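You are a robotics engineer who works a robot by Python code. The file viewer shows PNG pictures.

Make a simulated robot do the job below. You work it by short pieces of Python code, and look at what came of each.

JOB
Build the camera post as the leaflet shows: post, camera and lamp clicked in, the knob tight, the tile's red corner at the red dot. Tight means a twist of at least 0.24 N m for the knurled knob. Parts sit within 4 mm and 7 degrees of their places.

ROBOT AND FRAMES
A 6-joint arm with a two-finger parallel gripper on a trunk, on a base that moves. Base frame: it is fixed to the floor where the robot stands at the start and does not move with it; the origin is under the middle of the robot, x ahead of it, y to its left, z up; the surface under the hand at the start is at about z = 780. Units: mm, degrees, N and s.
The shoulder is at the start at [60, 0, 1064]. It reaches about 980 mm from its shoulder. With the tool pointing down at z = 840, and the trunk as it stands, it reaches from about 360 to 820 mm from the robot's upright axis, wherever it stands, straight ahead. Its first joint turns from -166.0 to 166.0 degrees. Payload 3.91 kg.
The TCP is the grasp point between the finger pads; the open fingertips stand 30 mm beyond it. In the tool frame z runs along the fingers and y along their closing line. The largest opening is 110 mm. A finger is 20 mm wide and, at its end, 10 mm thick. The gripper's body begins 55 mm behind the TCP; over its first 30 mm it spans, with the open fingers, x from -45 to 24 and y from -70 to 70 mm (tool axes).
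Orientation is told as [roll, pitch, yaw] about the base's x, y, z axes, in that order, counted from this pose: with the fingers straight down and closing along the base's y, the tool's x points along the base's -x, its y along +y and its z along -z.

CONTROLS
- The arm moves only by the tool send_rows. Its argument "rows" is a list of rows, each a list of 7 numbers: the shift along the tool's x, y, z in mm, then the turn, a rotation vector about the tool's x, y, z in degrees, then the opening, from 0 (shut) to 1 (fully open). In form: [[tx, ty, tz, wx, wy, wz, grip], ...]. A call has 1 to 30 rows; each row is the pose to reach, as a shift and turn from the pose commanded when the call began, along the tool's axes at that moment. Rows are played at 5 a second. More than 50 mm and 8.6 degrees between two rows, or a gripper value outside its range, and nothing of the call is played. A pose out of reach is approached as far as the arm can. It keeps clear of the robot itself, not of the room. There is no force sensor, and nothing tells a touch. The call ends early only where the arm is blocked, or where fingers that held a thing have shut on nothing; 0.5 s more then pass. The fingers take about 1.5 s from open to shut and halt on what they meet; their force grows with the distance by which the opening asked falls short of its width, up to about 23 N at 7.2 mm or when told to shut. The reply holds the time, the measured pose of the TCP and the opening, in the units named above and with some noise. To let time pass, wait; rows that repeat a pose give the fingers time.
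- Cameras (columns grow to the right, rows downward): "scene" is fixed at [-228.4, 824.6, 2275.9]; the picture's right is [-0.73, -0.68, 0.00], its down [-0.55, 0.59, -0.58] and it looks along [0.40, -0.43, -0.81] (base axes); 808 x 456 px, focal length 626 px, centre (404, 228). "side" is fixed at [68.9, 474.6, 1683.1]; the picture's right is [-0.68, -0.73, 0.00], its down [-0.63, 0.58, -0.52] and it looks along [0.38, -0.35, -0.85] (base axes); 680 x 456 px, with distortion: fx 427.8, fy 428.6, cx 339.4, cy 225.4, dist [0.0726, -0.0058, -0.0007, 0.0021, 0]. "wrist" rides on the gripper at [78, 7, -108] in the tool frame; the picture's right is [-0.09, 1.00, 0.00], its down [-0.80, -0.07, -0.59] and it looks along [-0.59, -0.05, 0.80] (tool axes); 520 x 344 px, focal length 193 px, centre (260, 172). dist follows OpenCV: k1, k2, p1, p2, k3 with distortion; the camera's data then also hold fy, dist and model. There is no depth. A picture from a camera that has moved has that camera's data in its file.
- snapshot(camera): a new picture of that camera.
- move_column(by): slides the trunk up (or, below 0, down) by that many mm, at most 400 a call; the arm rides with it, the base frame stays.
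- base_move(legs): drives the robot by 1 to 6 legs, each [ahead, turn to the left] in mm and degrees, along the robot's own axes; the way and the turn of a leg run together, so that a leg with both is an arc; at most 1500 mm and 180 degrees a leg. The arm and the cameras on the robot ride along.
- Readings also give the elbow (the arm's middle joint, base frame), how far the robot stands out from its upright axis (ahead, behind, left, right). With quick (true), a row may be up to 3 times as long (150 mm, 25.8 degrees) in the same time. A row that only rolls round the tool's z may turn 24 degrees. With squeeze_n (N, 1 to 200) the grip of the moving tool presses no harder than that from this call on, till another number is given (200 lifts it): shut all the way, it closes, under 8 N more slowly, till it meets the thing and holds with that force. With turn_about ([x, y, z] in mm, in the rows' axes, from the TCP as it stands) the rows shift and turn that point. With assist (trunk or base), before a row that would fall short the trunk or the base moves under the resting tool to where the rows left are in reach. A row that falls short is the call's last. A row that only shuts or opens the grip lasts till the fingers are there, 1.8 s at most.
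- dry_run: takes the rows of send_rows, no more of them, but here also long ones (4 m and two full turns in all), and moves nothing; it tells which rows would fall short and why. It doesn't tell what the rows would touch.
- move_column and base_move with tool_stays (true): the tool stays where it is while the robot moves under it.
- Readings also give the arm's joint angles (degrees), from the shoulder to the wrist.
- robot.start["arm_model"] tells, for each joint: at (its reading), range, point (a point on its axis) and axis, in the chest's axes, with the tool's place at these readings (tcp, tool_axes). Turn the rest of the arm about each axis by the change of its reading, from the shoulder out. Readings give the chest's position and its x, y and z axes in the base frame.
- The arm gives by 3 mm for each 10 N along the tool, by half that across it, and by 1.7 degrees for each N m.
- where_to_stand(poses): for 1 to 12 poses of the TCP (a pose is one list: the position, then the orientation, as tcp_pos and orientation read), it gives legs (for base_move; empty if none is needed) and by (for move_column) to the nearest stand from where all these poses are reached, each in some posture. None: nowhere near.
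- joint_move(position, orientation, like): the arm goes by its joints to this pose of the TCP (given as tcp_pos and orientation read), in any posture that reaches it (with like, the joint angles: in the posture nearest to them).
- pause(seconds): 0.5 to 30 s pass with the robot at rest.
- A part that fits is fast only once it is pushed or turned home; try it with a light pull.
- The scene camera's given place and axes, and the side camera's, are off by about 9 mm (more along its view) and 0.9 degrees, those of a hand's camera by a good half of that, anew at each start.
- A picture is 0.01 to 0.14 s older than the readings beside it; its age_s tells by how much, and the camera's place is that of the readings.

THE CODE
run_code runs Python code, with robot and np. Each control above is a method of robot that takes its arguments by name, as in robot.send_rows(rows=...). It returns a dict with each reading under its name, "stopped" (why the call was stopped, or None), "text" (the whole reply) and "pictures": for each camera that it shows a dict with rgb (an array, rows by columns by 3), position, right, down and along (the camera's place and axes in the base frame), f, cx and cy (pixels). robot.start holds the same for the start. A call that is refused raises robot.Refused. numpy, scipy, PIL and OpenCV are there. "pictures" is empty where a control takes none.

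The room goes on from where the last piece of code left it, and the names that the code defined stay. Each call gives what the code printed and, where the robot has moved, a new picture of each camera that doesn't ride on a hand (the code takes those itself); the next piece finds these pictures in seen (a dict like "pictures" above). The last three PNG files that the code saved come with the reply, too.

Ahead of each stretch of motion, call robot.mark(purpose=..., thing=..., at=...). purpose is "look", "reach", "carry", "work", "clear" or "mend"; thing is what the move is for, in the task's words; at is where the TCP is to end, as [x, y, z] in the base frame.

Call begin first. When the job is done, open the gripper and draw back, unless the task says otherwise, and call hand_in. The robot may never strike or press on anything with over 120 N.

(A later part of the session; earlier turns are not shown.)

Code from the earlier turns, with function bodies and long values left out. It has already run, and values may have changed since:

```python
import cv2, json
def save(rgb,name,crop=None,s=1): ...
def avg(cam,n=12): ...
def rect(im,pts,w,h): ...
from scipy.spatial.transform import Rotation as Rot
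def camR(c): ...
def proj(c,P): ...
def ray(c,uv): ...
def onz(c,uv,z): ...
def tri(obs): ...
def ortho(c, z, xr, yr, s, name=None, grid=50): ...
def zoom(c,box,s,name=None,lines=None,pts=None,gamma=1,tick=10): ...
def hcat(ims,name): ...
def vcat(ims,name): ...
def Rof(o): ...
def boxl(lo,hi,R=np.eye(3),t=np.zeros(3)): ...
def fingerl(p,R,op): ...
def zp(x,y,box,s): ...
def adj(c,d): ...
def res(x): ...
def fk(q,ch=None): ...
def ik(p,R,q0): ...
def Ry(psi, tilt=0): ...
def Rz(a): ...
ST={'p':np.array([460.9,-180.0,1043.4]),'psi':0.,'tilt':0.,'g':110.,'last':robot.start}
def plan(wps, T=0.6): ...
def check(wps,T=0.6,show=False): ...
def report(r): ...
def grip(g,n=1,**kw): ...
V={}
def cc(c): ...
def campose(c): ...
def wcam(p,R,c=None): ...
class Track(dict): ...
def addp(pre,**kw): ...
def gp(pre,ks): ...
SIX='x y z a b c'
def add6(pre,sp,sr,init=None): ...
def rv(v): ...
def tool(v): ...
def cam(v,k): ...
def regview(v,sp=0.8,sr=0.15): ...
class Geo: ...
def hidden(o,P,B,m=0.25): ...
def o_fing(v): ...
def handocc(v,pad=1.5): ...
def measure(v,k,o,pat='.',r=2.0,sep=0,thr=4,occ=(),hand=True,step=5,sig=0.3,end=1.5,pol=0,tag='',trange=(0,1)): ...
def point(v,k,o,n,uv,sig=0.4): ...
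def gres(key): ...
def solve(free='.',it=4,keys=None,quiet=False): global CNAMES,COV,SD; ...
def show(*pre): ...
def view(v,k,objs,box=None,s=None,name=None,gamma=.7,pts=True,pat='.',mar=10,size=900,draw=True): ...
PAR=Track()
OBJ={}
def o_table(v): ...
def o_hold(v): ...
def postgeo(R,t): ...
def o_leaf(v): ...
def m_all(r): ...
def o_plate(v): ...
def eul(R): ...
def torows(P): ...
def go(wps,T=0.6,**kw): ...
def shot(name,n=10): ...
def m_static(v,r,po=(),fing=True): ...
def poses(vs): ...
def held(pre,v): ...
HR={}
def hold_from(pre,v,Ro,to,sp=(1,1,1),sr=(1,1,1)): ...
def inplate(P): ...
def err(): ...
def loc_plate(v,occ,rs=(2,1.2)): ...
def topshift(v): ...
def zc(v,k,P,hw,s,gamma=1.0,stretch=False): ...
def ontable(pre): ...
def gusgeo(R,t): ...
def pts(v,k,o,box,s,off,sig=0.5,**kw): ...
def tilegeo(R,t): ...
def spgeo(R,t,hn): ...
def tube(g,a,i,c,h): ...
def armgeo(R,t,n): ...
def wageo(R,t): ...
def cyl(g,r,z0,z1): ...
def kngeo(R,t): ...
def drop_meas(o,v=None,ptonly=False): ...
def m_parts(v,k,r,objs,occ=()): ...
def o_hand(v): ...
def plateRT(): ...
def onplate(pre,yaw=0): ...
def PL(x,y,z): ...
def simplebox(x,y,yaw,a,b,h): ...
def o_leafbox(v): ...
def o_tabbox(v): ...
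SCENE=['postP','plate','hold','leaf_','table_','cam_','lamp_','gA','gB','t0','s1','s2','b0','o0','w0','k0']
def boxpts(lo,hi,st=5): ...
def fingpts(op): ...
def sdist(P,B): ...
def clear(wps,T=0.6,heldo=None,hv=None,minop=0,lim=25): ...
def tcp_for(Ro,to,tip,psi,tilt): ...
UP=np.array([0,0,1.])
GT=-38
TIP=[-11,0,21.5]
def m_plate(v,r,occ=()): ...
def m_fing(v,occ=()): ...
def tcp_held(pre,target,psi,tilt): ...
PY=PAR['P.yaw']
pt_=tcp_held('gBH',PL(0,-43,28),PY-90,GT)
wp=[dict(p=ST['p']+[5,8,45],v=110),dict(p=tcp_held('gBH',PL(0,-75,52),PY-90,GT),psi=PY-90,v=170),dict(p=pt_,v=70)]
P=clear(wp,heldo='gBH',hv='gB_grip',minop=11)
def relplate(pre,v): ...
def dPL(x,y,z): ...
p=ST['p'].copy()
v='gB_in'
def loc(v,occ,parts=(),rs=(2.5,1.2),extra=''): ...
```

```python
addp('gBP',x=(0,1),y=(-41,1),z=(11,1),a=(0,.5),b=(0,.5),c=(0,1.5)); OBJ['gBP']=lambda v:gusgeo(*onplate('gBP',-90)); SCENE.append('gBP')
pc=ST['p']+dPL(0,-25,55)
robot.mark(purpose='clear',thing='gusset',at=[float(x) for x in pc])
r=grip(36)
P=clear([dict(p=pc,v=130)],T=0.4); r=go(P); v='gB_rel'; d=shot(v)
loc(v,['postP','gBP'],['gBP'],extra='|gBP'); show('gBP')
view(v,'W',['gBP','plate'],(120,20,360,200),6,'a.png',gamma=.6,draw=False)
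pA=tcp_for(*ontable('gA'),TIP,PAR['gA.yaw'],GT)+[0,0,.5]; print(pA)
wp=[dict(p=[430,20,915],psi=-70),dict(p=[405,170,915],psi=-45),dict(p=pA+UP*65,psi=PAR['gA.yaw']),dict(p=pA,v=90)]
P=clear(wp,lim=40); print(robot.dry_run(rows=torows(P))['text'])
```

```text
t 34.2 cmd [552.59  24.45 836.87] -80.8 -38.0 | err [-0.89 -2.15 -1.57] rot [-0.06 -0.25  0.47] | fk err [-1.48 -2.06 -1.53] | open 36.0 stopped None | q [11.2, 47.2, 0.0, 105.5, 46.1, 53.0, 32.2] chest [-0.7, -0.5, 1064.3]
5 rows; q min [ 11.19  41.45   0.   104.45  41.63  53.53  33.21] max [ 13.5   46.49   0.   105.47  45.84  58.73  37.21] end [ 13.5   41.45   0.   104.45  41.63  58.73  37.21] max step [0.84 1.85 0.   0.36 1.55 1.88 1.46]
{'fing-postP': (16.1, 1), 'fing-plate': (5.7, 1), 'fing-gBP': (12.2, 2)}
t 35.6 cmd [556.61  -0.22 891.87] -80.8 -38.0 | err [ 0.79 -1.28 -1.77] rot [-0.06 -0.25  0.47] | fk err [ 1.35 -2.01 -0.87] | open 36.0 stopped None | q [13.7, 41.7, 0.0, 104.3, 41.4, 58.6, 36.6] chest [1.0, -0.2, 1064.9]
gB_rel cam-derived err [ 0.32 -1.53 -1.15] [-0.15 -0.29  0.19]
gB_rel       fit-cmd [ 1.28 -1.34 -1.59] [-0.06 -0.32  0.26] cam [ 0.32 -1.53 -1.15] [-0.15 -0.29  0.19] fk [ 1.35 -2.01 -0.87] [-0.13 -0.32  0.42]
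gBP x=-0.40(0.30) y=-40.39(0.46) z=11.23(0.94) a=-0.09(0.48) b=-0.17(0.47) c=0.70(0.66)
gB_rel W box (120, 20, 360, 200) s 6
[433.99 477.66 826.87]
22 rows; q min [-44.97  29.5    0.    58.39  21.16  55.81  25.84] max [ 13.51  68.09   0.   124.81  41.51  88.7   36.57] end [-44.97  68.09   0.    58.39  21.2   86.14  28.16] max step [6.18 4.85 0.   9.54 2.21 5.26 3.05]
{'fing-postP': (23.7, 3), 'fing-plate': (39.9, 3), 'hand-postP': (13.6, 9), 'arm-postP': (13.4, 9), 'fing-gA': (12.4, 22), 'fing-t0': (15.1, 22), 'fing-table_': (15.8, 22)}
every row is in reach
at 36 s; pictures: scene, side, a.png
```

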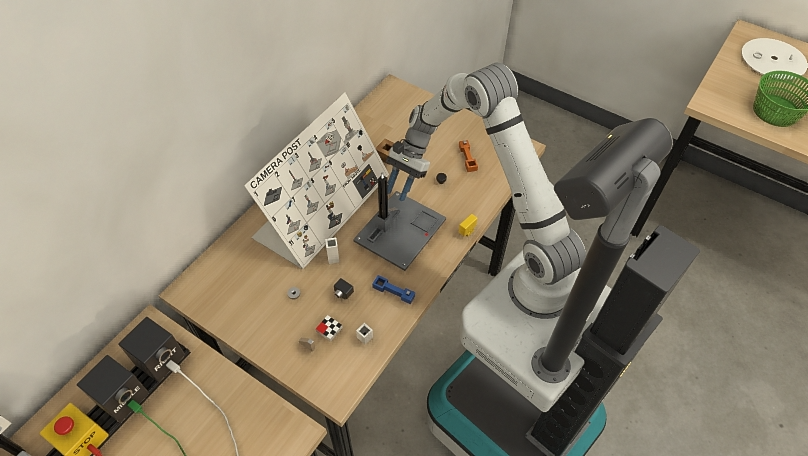

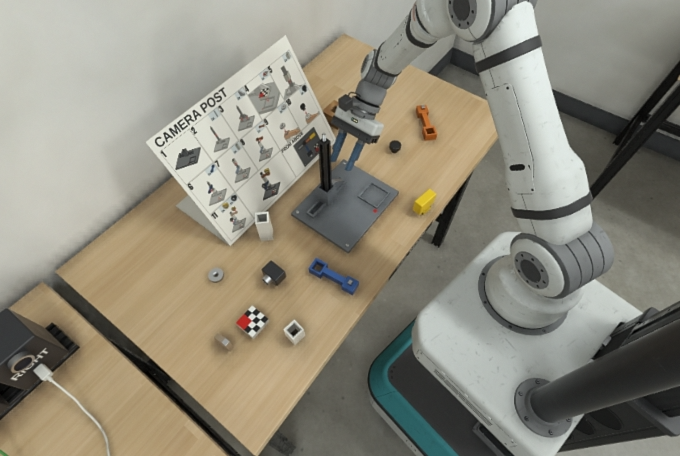

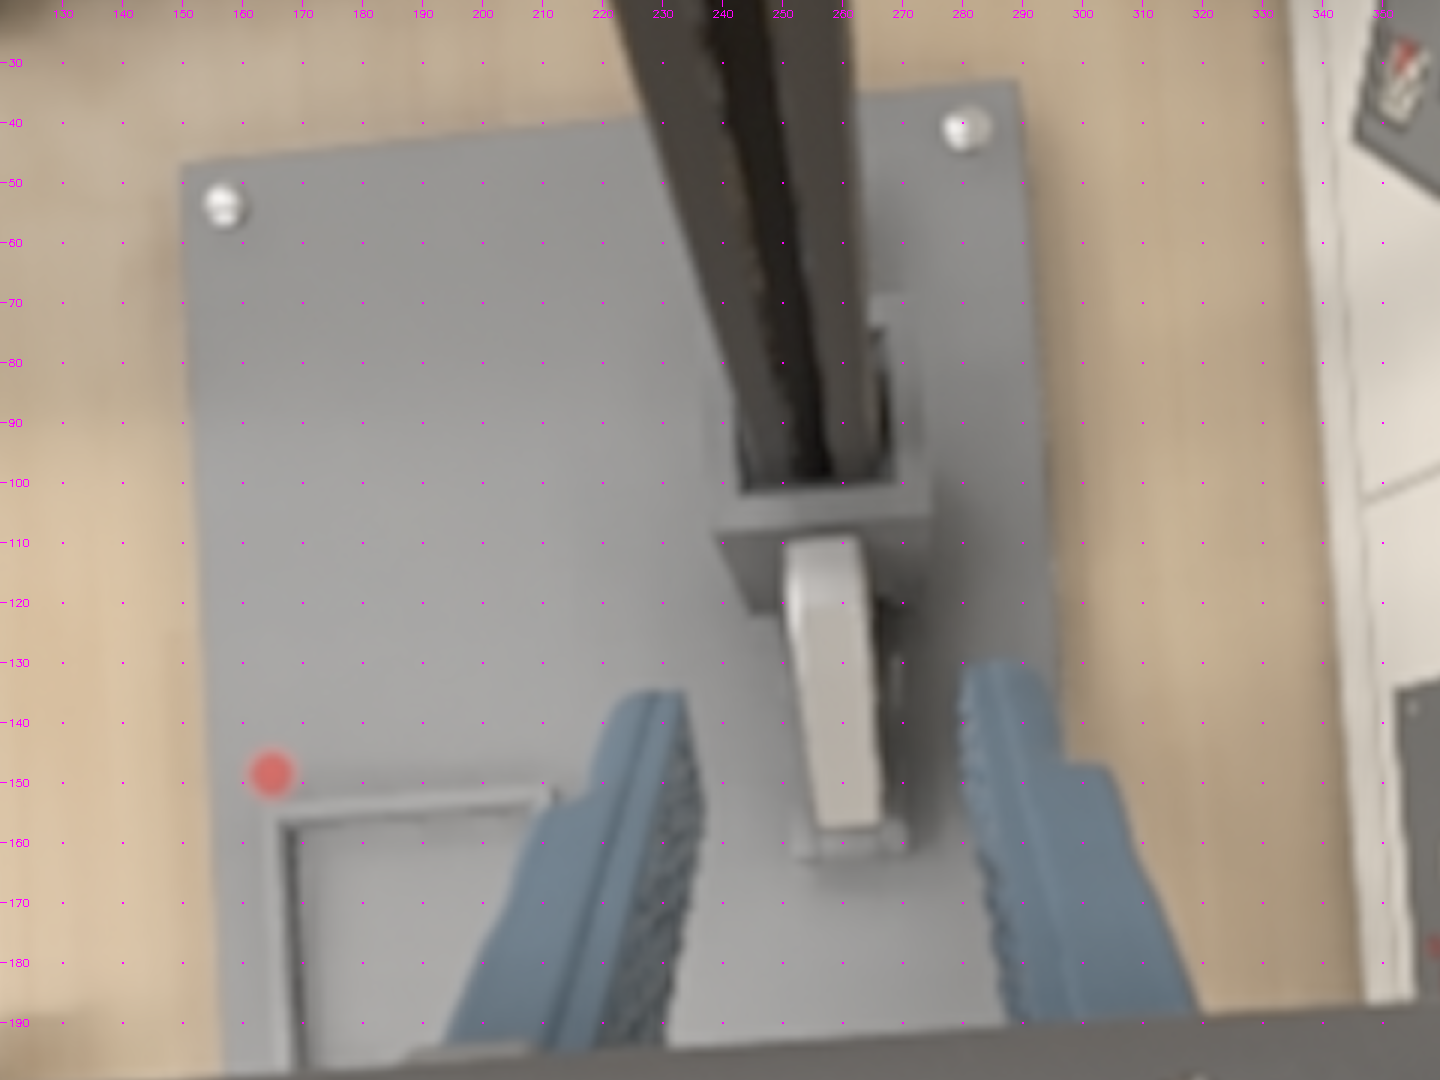

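```python
wp=[dict(p=[440,0,945],psi=-75),dict(p=[410,190,950],psi=-50),dict(p=pA+UP*65,psi=PAR['gA.yaw']),dict(p=pA,v=90)]
P=clear(wp,lim=45)
robot.mark(purpose='reach',thing='gusset',at=[float(x) for x in pA])
r=go(P); v='gA_at'; d=shot(v)
view(v,'W',['gA','t0','s1','b0'],(0,0,520,200),3,'a.png');
```

```text
23 rows; q min [-44.97  25.23   0.    58.39  21.16  58.23  28.16] max [ 15.1   68.09   0.   124.6   41.51  88.7   36.78] end [-44.97  68.09   0.    58.39  21.2   86.14  28.16] max step [5.77 5.21 0.   9.45 2.57 5.07 1.83]
{'fing-postP': (31.0, 3), 'fing-plate': (44.1, 1), 'hand-postP': (21.8, 8), 'arm-postP': (43.6, 10), 'fing-gA': (12.4, 23), 'fing-t0': (15.1, 23), 'fing-table_': (15.8, 23)}
t 40.7 cmd [433.99 477.66 826.87] 9.1 -38.0 | err [-1.79 -2.06 -3.47] rot [-0.34 -0.36  0.49] | fk err [-1.   -1.5  -2.26] | open 36.0 stopped None | q [-45.1, 67.9, 0.0, 59.3, 20.8, 85.3, 28.0] chest [0.8, -0.2, 1064.9]
gA_at cam-derived err [-1.83  0.65 -4.12] [-0.07 -0.38  0.06]
gA_at W box (0, 0, 520, 200) s 3
at 41 s; pictures: scene, side, a.png
```

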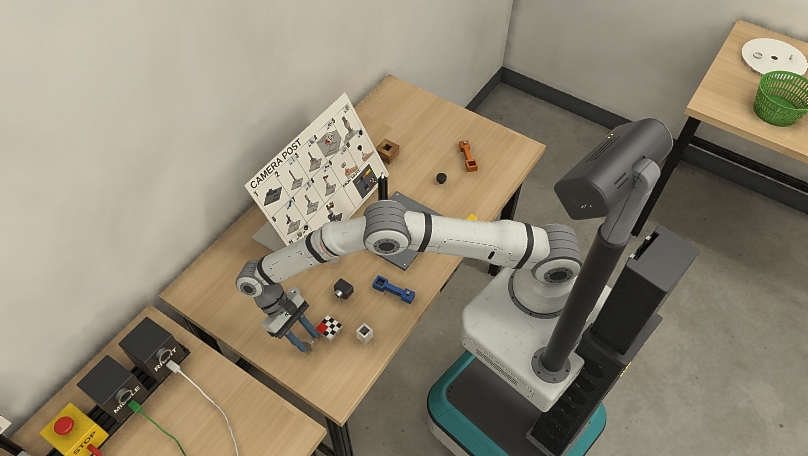

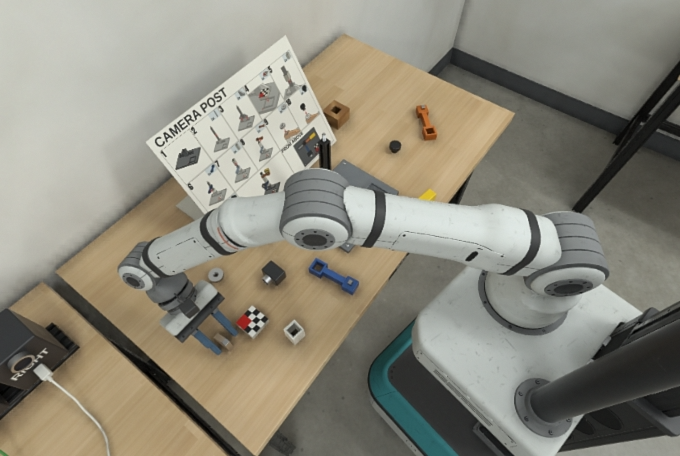

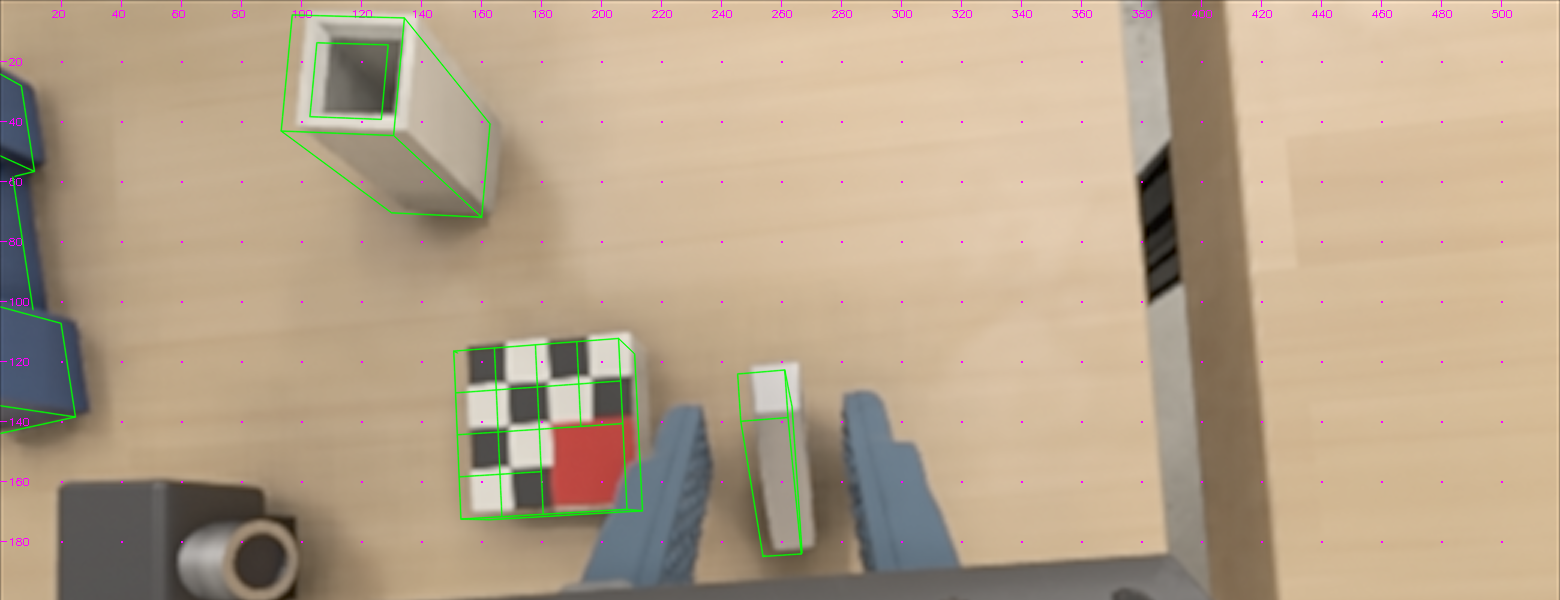

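```python
def regview(v,sp=0.6,sr=0.12):
    d=V[v]; p,R=campose(d['W']); pf,Rf,_=fk(d['q'],d['ch']); pf=pf+[0.9,0.7,0.3]
    old=tool(v) if 'v_'+v+'.x' in PAR else None; op=PAR['v_'+v+'.op'] if old else None
    d['p0']=pf+0.35*np.clip(p-pf,-1,1); d['R0']=rv(0.5*Rot.from_matrix(Rf@R.T).as_rotvec(degrees=True))@R; add6('v_'+v,0.6,sr); addp('v_'+v,op=(d['op'],0.4))
    if old and v!='gA_at':
        for k,x in zip(SIX.split(),np.r_[old[0]-d['p0'],Rot.from_matrix(old[1]@d['R0'].T).as_rotvec(degrees=True)]): PAR['v_'+v+'.'+k]=float(x)
        PAR['v_'+v+'.op']=op
for v in V: regview(v)
v='gA_at'
pts(v,'W','gA',(0,0),3,0,tNR=(750,366),tNL=(798,362),tFL=(801,410),tFR=(755,413),sig=1); pts(v,'W','t0',(0,0),3,0,btNR=(466,347),btNL=(632,331),btFR=(470,514),sig=1)
solve('v_gA_at|gA'); drop_meas('t0',v); drop_meas('gA',v)
for r_ in(2.5,1.2):
    m_parts(v,'W',r_,['gA','t0','s1','b0']); m_fing(v)
    for k in 'SC': measure(v,k,'fing','[pm]v|[pm]tF',r=1.2,hand=False,trange=(0.6,1),sig=.7,thr=10)
    solve(it=2)
poses([v]); show('W','S','T','gA','gus','t0','tile','s1','sp','b0')
def intool(v,P): p,R=tool(v); return R.T@(np.array(P)-p)
print(intool(v,ontable('gA')[1]))
view(v,'W',['gA','t0','s1','b0'],(0,0,330,200),4.5,'a.png');
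```

```text
n 46 med|r| 0.46 step 0.001
n 3507 med|r| 0.28 step 0.183
n 3503 med|r| 0.28 step 0.016
gA_at        fit-cmd [-0.26 -1.19 -2.59] [-0.14 -0.39  0.07] cam [-1.83  0.65 -4.12] [-0.07 -0.38  0.06] fk [-1.   -1.5  -2.26] [-0.21 -0.38  0.25]
W x=2.34(0.10) y=4.76(0.19) z=-2.97(0.38) a=0.03(0.05) b=-0.24(0.04) c=0.18(0.03)
S x=-0.39(1.23) y=3.04(1.48) z=-6.95(0.96) a=-0.02(0.08) b=0.10(0.07) c=0.66(0.04)
T z=780.86(0.43) yaw=9.49(0.09) x=396.87(0.70) y=-527.51(0.67) d=610.01(30.00) w=1090.00(60.00)
gA x=426.08(0.38) y=477.30(0.42) yaw=8.22(0.39)
gus L=45.29(0.28) t=11.17(0.17) H=42.36(0.53) a=11.29(0.12) h0=8.60(1.30)
t0 x=418.16(0.33) y=407.20(0.36) yaw=8.27(0.13)
tile a=24.84(0.07) h=15.21(0.20)
s1 x=334.62(0.36) y=358.58(0.38) yaw=0.00(0.27)
sp a=15.15(0.04) i=9.93(0.06) c=2.02(0.10) h1=39.56(0.22) h2=79.34(0.24)
b0 x=414.30(0.28) y=220.33(0.29) yaw=196.19(0.19)
[-20.63   2.19  38.91]
gA_at W box (0, 0, 330, 200) s 4.5
at 41 s; pictures: a.png
```

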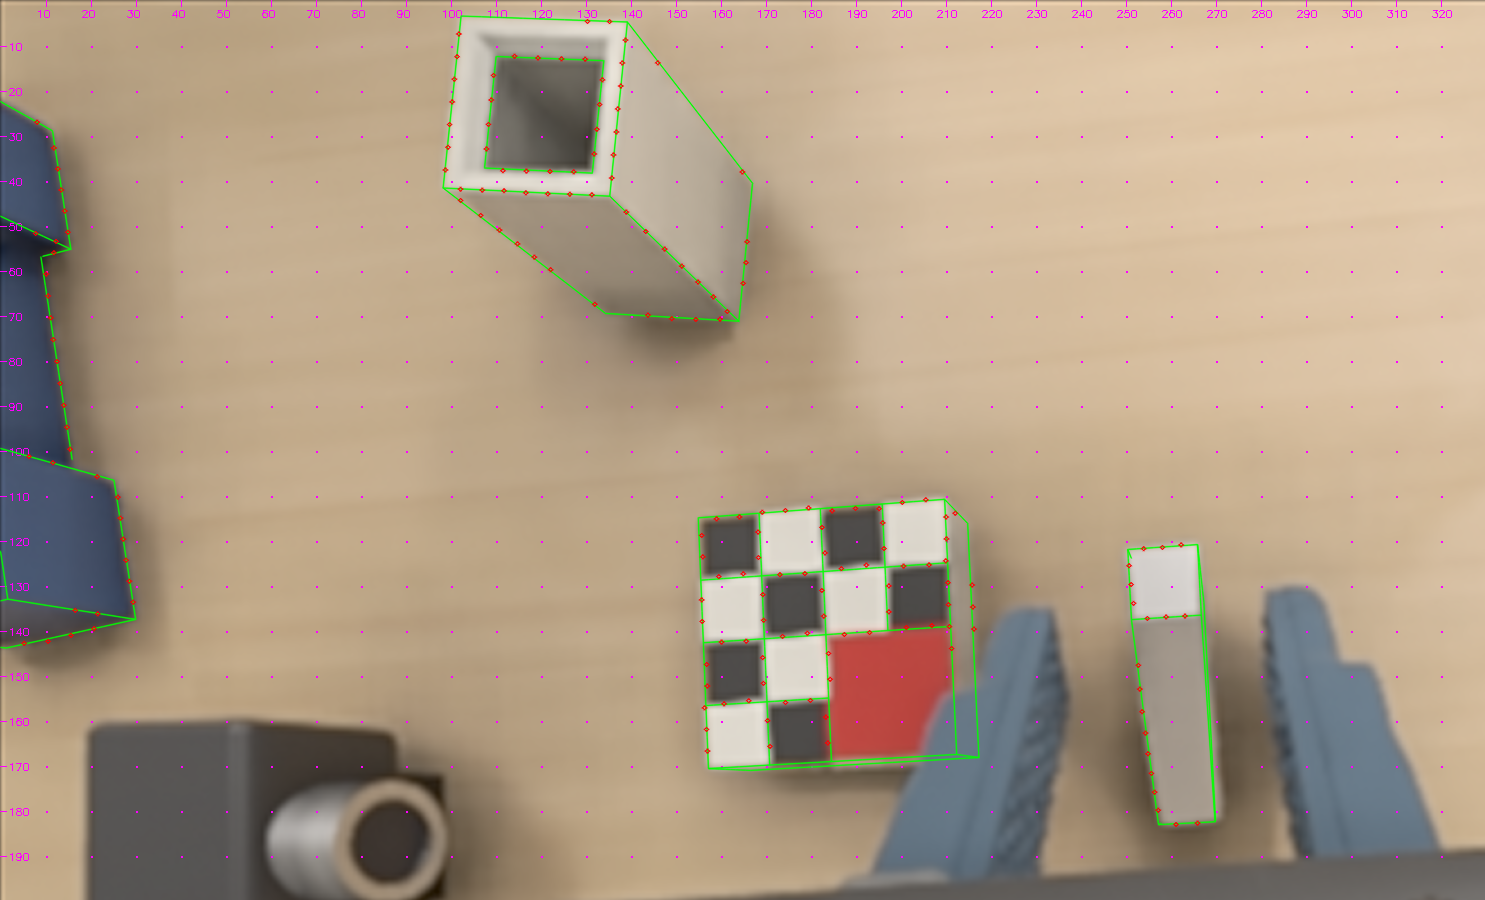

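```python
def close(dp=(0,0,0),dpsi=0,g=0,n=4,**kw):
    k=np.r_[ST['p']+dp,ST['psi']+dpsi,ST['tilt'],g]; return go(np.array([k]*n),**kw)
r=close([-0.3,1.8,1.5],-0.8,n=3); v='gA_grip'; d=shot(v)
loc(v,['gA'],['t0','s1','b0'])
hold_from('gAH',v,*ontable('gA'),(.7,1,.7),(.4,.5,.5)); HR['gAH']=Ry(0,GT).T; addp('gAH',y=(0,.4))
OBJ['gAH']=lambda v:gusgeo(*held('gAH',v))
for r_ in(2,1.2): measure(v,'W','gAH','t|lF',r=r_,hand=False); solve('gAH',it=2)
show('gAH'); print(held('gAH',v)[1]); SCENE.remove('gA')
wp=[dict(p=ST['p']+[0,-10,60],v=120),dict(p=tcp_held('gAH',PL(-25,120,85),PY+80,GT),psi=PY+80,v=170),dict(p=tcp_held('gAH',PL(0,65,48),PY+90,GT),psi=PY+90,v=150),dict(p=tcp_held('gAH',PL(0,43,29),PY+90,GT),v=70)]
P=clear(wp,heldo='gAH',hv=v,minop=11,lim=40)
```

```text
t 41.4 cmd [433.69 479.46 828.37] 8.3 -38.0 | err [-2.69 -0.36 -3.37] rot [-0.19 -0.33  0.27] | fk err [-1.65 -0.89 -2.5 ] | open 10.9 stopped None | q [-45.2, 67.8, 0.0, 59.3, 21.2, 85.2, 28.7] chest [0.9, -0.1, 1064.9]
gA_grip cam-derived err [-1.1   0.02 -2.55] [-0.27 -0.41  0.22]
gA_grip      fit-cmd [-0.62 -0.52 -2.78] [-0.19 -0.38  0.12] cam [-2.27  0.4  -3.5 ] [-0.24 -0.45  0.12] fk [-1.65 -0.89 -2.5 ] [-0.29 -0.38  0.32]
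n 10 med|r| 0.14 step 0.014
n 10 med|r| 0.17 step 0.0
gAH x=-21.83(0.37) y=0.01(0.26) z=39.90(0.48) a=0.00(0.33) b=0.18(0.36) c=-0.06(0.47)
[426.08 477.72 780.65]
21 rows; q min [-44.94  41.91   0.    58.75 -46.1   53.72 -35.28] max [-28.55  67.49   0.   106.47  21.61  91.16  28.94] end [-28.55  44.63   0.   106.47 -46.1   53.72 -34.45] max step [1.91 2.43 0.   4.74 5.19 4.55 6.76]
{'fing-table_': (19.0, 1), 'fing-t0': (28.9, 1), 'held-table_': (3.9, 1), 'held-t0': (36.2, 3), 'held-cam_': (26.8, 9), 'held-plate': (2.2, 21), 'hand-s2': (31.4, 19), 'fing-plate': (5.9, 21), 'held-postP': (11.0, 21), 'fing-postP': (14.6, 21), 'hand-postP': (31.3, 21), 'held-gBP': (38.2, 21)}
at 41 s; pictures: scene, side
```

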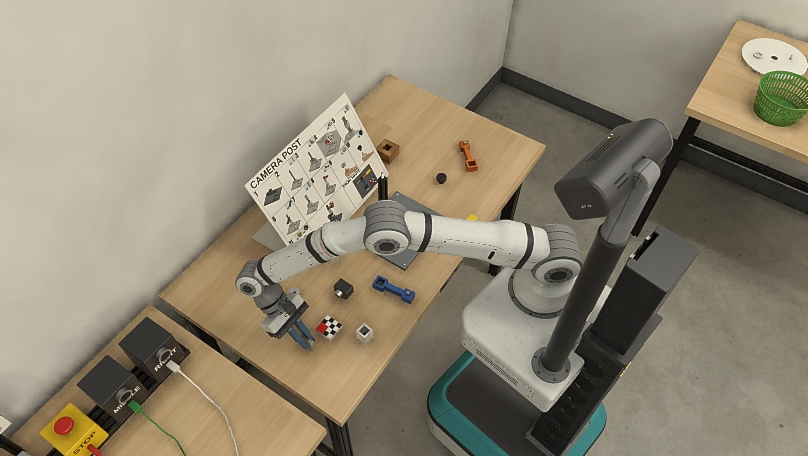

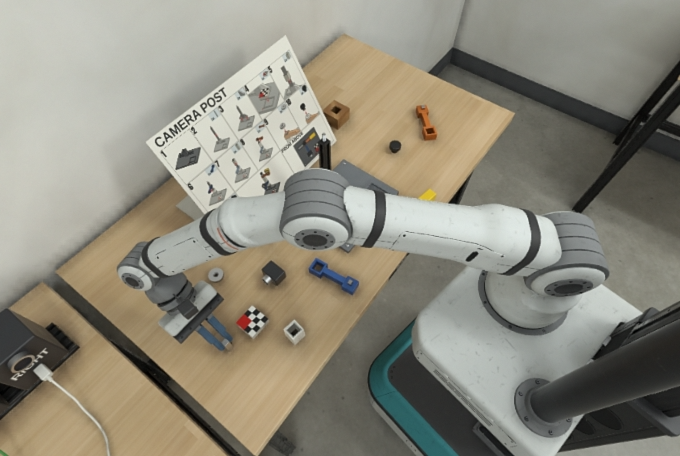

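```python
robot.mark(purpose='carry',thing='gusset',at=[float(x) for x in tcp_held('gAH',PL(0,41,11),PY+90,GT)])
r=go(P); v='gA_over'; d=shot(v)
loc(v,['postP','gAH','gBP'],['b0'],rs=(3,2,1.2)); measure(v,'W','postP','bv',r=1.5,trange=(.3,1),step=12,thr=10); measure(v,'W','gAH','t[NF]|lF',r=1.5,hand=False)
solve(it=2); poses([v]); show('W','T','P','postP','gAH'); relplate('gAH',v)
view(v,'W',['gAH','plate','postP'],(150,0,420,200),5,'a.png',gamma=.6);
```

```text
t 46.1 cmd [536.63 123.1  854.74] 99.2 -38.0 | err [-1.43 -1.2  -1.74] rot [-0.6  -0.02  0.29] | fk err [-0.68 -1.87 -1.43] | open 11.0 stopped None | q [-28.6, 44.9, 0.0, 106.9, -47.0, 53.7, -33.9] chest [0.9, -0.1, 1064.9]
gA_over cam-derived err [-0.13 -0.92 -1.07] [-0.54  0.04  0.29]
gA_over      fit-cmd [ 0.28 -0.64 -1.29] [-0.45  0.09  0.18] cam [-2.   -0.45 -0.94] [-0.45  0.01  0.17] fk [-0.68 -1.87 -1.43] [-0.63  0.06  0.41]
n 3823 med|r| 0.29 step 0.128
gA_over      fit-cmd [ 0.19 -0.64 -1.21] [-0.41  0.05  0.19] cam [-2.   -0.45 -0.94] [-0.45  0.01  0.17] fk [-0.68 -1.87 -1.43] [-0.63  0.06  0.41]
W x=2.29(0.09) y=4.78(0.17) z=-3.06(0.35) a=0.03(0.04) b=-0.22(0.03) c=0.18(0.03)
T z=780.87(0.39) yaw=9.50(0.09) x=396.97(0.69) y=-527.69(0.65) d=610.01(30.00) w=1090.00(60.00)
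P x=544.67(0.18) y=73.41(0.16) yaw=9.33(0.04) t=10.35(0.25) x0=-134.48(0.14) x1=45.31(0.11) y0=-129.91(0.14) y1=89.92(0.12) h=61.43(0.24) so=18.15(0.04) si=9.73(0.11) gl=68.00(4.00) gw=11.00(2.00) gh=9.14(0.28) gil=63.95(0.15) giw=6.31(0.04) fx=-88.00(4.00) fy=-80.00(4.00) fo=29.50(2.00) fi=26.00(2.00) fh=4.00(2.00) dx=-120.23(0.14) dy=-42.93(0.12) hc=3.19(0.28)
postP x=-0.00(0.16) y=-0.31(0.25) z=10.30(0.50) a=-0.14(0.11) b=0.06(0.08) c=1.15(0.48)
gAH x=-21.81(0.39) y=-0.01(0.26) z=39.85(0.50) a=-0.00(0.33) b=0.22(0.37) c=-0.11(0.46)
gAH gA_over in plate [ 0.14 42.01 27.89] yaw,pitch,roll [90.01  0.62  0.11] up [0.11 0.62]
gA_over W box (150, 0, 420, 200) s 5
at 46 s; pictures: scene, side, a.png
```

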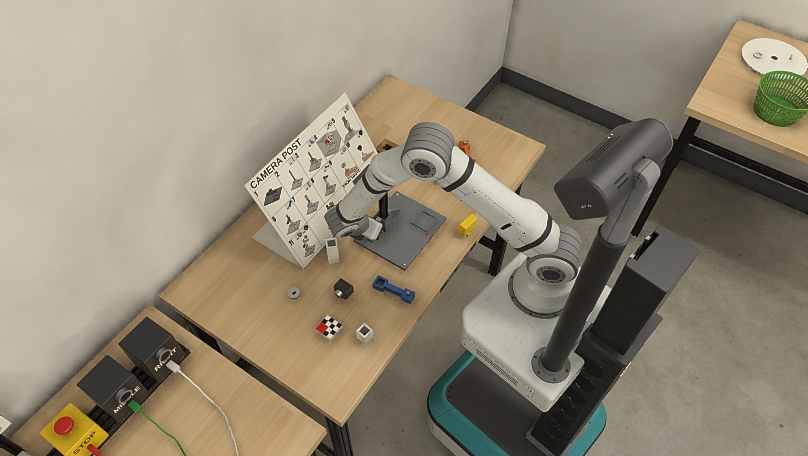

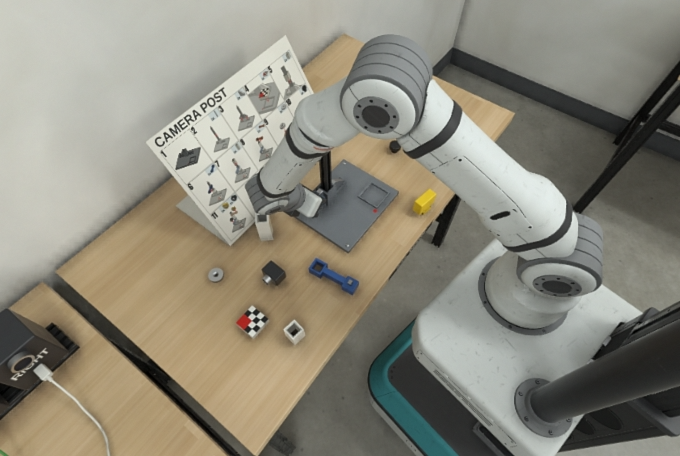

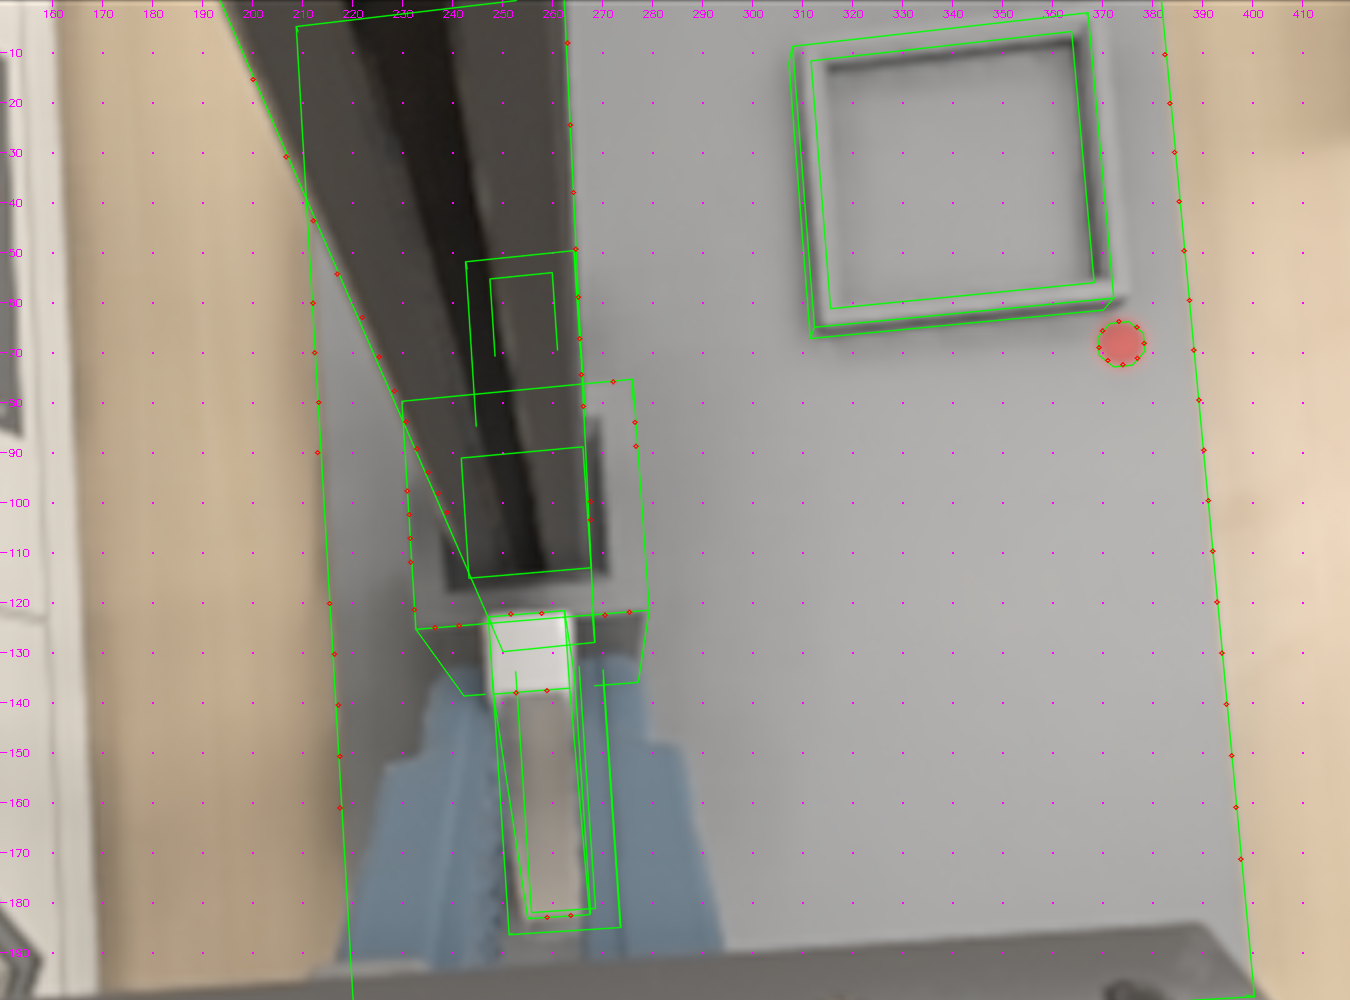

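```python
p=ST['p'].copy()
r=go([dict(p=p+dPL(-0.1,-1.1,-3),v=15),dict(p=p+dPL(-0.1,-1.1,-16.7),v=25)],T=0.4)
v='gA_in'; d=shot(v); loc(v,['postP','gAH','gBP']); q=relplate('gAH',v)
if q[2]<13 and not r['stopped']:
    addp('gAP',x=(0,1),y=(41,1),z=(11,1),a=(0,.5),b=(0,.5),c=(0,1.5)); OBJ['gAP']=lambda v:gusgeo(*onplate('gAP',90)); SCENE.append('gAP')
    pc=ST['p']+dPL(0,28,55)
    robot.mark(purpose='clear',thing='gusset',at=[float(x) for x in pc])
    r=grip(36)
    P=clear([dict(p=pc,v=130)],T=0.4); r=go(P); v='gA_rel'; d=shot(v)
    loc(v,['postP','gAP','gBP'],['gAP','b0'],extra='|gAP'); show('gAP')
    view(v,'W',['gAP','plate'],(160,0,400,200),6,'a.png',gamma=.6,draw=False)
```

```text
t 47.7 cmd [536.71 122.   838.04] 99.2 -38.0 | err [-1.11 -1.6  -0.64] rot [-0.25 -0.36  0.4 ] | fk err [-0.39 -0.96 -0.48] | open 11.0 stopped None | q [-28.5, 46.6, 0.0, 106.8, -48.1, 52.1, -32.1] chest [0.8, -0.1, 1064.9]
gA_in cam-derived err [ 0.16 -0.21 -0.37] [-0.19 -0.29  0.26]
gA_in        fit-cmd [ 0.12 -0.45 -0.48] [-0.04 -0.34  0.2 ] cam [-1.58 -0.1  -0.73] [-0.17 -0.25  0.1 ] fk [-0.39 -0.96 -0.48] [-0.22 -0.33  0.42]
gAH gA_in in plate [ 0.33 41.35 11.88] yaw,pitch,roll [90.01  0.32 -0.33] up [-0.33  0.32]
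t 48.5 cmd [536.71 122.   838.04] 99.2 -38.0 | err [-0.91 -1.6  -0.94] rot [-0.26 -0.28  0.24] | fk err [ 0.29 -0.84 -0.01] | open 36.1 stopped None | q [-28.5, 46.6, 0.0, 106.7, -48.1, 52.2, -32.1] chest [0.9, -0.1, 1064.9]
5 rows; q min [-31.31  41.08   0.   105.   -46.63  52.98 -37.42] max [-28.69  46.08   0.   106.16 -42.09  58.33 -33.37] end [-31.31  41.08   0.   105.   -42.09  58.33 -37.42] max step [0.96 1.84 0.   0.4  1.67 1.94 1.49]
{'fing-postP': (16.5, 1), 'fing-plate': (5.5, 1), 'fing-gAP': (12.4, 1)}
t 49.9 cmd [532.17 149.63 893.04] 99.2 -38.0 | err [-0.07 -0.33 -2.34] rot [-0.26 -0.28  0.34] | fk err [-0.39 -0.84 -0.78] | open 36.1 stopped None | q [-31.4, 41.1, 0.0, 105.6, -42.9, 57.9, -36.7] chest [0.9, -0.1, 1064.9]
gA_rel cam-derived err [ 0.16  0.08 -0.83] [-0.21 -0.26  0.28]
gA_rel       fit-cmd [ 0.05 -0.1  -1.29] [-0.11 -0.33  0.28] cam [-2.39  0.48 -1.83] [-0.17 -0.23  0.21] fk [-0.39 -0.84 -0.78] [-0.26 -0.29  0.36]
gAP x=0.87(0.30) y=41.05(0.45) z=11.05(0.94) a=0.00(0.48) b=0.12(0.47) c=-0.66(0.68)
gA_rel W box (160, 0, 400, 200) s 6
at 50 s; pictures: scene, side, a.png
```

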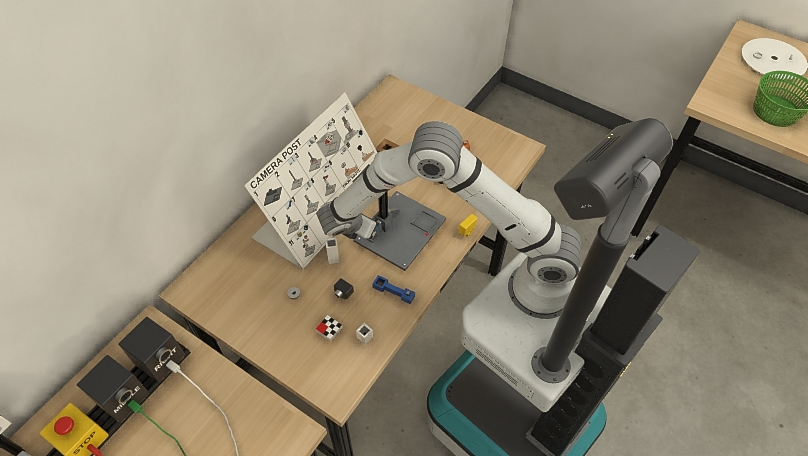

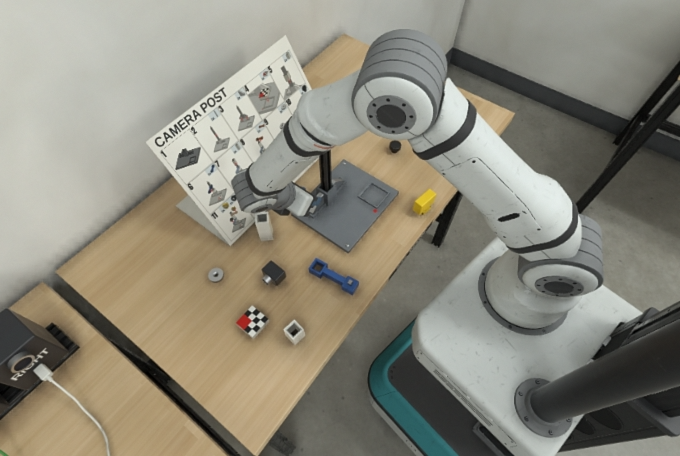

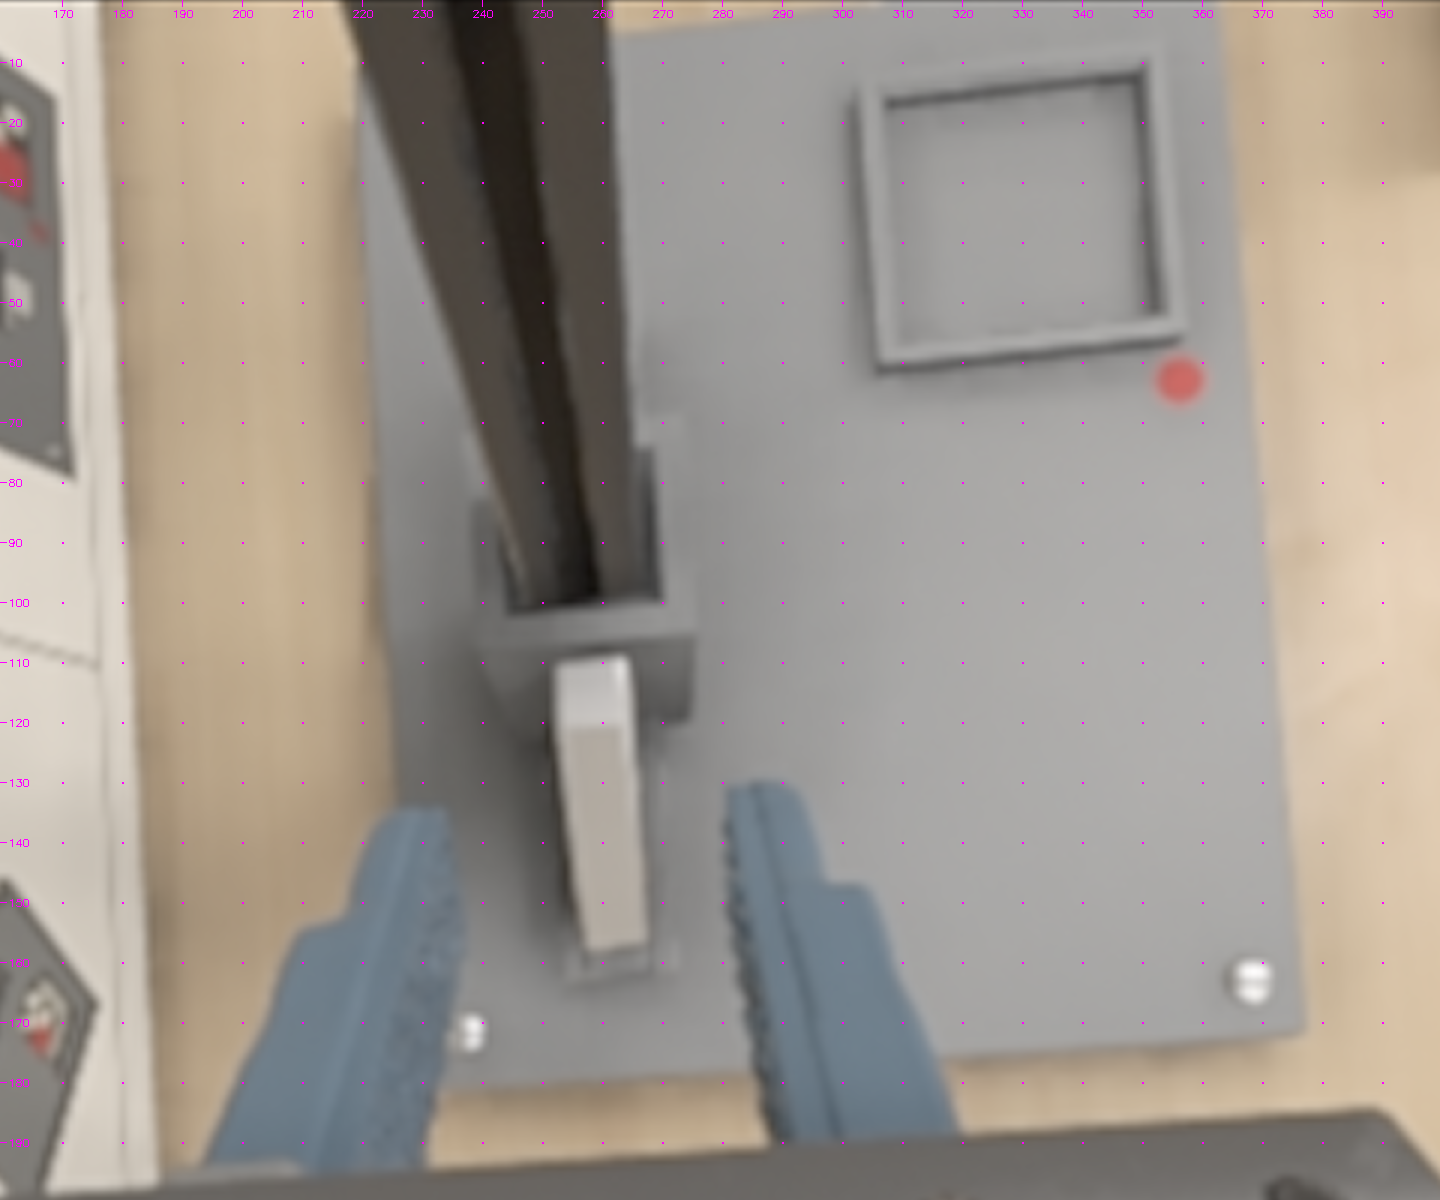

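```python
def orthoP(v,k,z,xr,yr,s,gain=1):
    c=cam(v,k); R,t=plateRT(); xs=np.arange(xr[1],xr[0],-1/s); ys=np.arange(yr[1],yr[0],-1/s); Y,X=np.meshgrid(ys,xs)
    uv=proj(c,np.stack([X,Y,np.full_like(X,z)],-1)@R.T+t).astype(np.float32); return cv2.remap(c['rgb'].astype(np.float32),uv[...,0],uv[...,1],cv2.INTER_CUBIC),xs,ys
addp('P',fx=(-90,2),fy=(-79.8,2),fo=(30,2),fi=(26,2),fh=(4.5,2))
for r_ in(1.0,.8):
    for v in('start','post_rel','gB_over','gB_rel','gA_over','gA_in','gA_rel'): measure(v,'W','plate','k|ft',r=r_,step=10,tag='f',thr=9,occ=['postP'] if v!='start' else [])
    solve(r'P\.f',it=2)
show('P')
ims=[]
for v in('post_rel','gA_over','gA_rel'):
    im,xs,ys=orthoP(v,'W',PAR['P.t']+PAR['P.fh'],(-130,-50),(-120,-40),6); m=np.median(im); im=np.clip((im-m)*2.5+140,0,255).astype(np.uint8).copy()
    for hh in(PAR['P.fi'],PAR['P.fo']):
        cv2.rectangle(im,(int((-40-PAR['P.fy']-hh)*6),int((-50-PAR['P.fx']-hh)*6)),(int((-40-PAR['P.fy']+hh)*6),int((-50-PAR['P.fx']+hh)*6)),(0,255,0),1)
    ims.append(im)
hcat(ims,'a.png')
TZ=PAR['T.z']; PY=PAR['P.yaw']
pT=np.r_[gp('t0','x y'),TZ+30+8.5]+[0.3,0.6,0]
wp=[dict(p=[470,260,915],psi=60,tilt=-20),dict(p=pT+UP*50,psi=PAR['t0.yaw'],tilt=0,g=72),dict(p=pT,v=80)]
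P=clear(wp,lim=40)
```

```text
n 1061 med|r| 0.37 step 0.121
n 1052 med|r| 0.33 step 0.072
P x=544.67(0.18) y=73.41(0.16) yaw=9.33(0.04) t=10.35(0.25) x0=-134.48(0.14) x1=45.31(0.11) y0=-129.91(0.14) y1=89.92(0.12) h=61.43(0.24) so=18.15(0.04) si=9.73(0.11) gl=68.00(4.00) gw=11.00(2.00) gh=9.14(0.28) gil=63.95(0.15) giw=6.31(0.04) fx=-89.99(0.06) fy=-79.69(0.07) fo=30.00(0.05) fi=26.63(0.06) fh=5.28(0.11) dx=-120.23(0.14) dy=-42.93(0.12) hc=3.19(0.28)
19 rows; q min [-48.74  38.     0.   100.01 -40.75  32.52 -37.28] max [-31.46  45.72   0.   104.61   2.86  62.51  40.5 ] end [-48.74  45.72   0.   101.75   0.02  32.52  40.49] max step [2.26 1.58 0.   1.47 6.29 3.73 9.58]
{'fing-cam_': (21.8, 14), 'fing-t0': (10.6, 19), 'fing-table_': (8.5, 19)}
at 50 s; pictures: a.png
```

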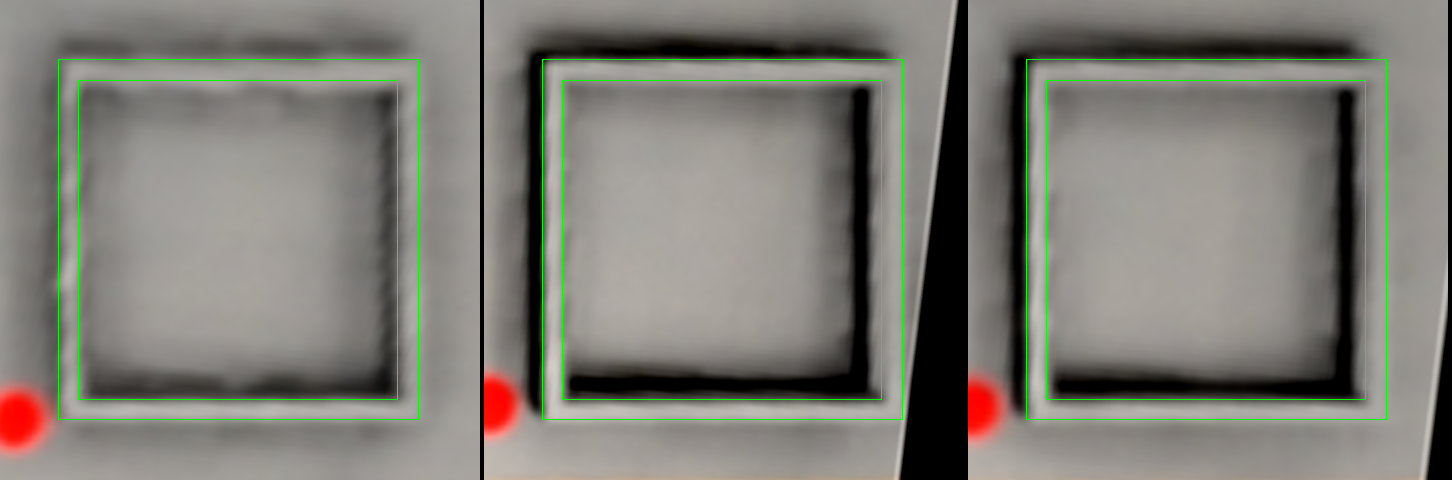

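```python
robot.mark(purpose='reach',thing='tile',at=[float(x) for x in pT])
r=go(P); v='t_at'; d=shot(v)
loc(v,[],['t0','s1','b0'],rs=(3,2,1.2)); print(intool(v,ontable('t0')[1]))
view(v,'W',['t0','s1','b0'],(0,0,520,200),3,'a.png');
```

```text
t 53.9 cmd [418.25 407.85 819.37] 8.2 0.0 | err [-1.05 -2.25 -4.97] rot [0.1  0.01 0.48] | fk err [-0.71 -2.5  -3.07] | open 72.4 stopped None | q [-48.7, 45.9, 0.0, 102.4, -0.2, 31.7, 40.2] chest [0.9, -0.1, 1064.9]
t_at cam-derived err [-0.05 -1.45 -2.67] [ 0.09 -0.14  0.37]
t_at         fit-cmd [-0.09 -2.19 -3.09] [ 0.16 -0.26  0.39] cam [-0.48 -0.68 -2.49] [ 0.26 -0.21  0.3 ] fk [-0.71 -2.5  -3.07] [-0.08 -0.08  0.44]
[ 0.14  1.53 35.41]
t_at W box (0, 0, 520, 200) s 3
at 54 s; pictures: scene, side, a.png
```

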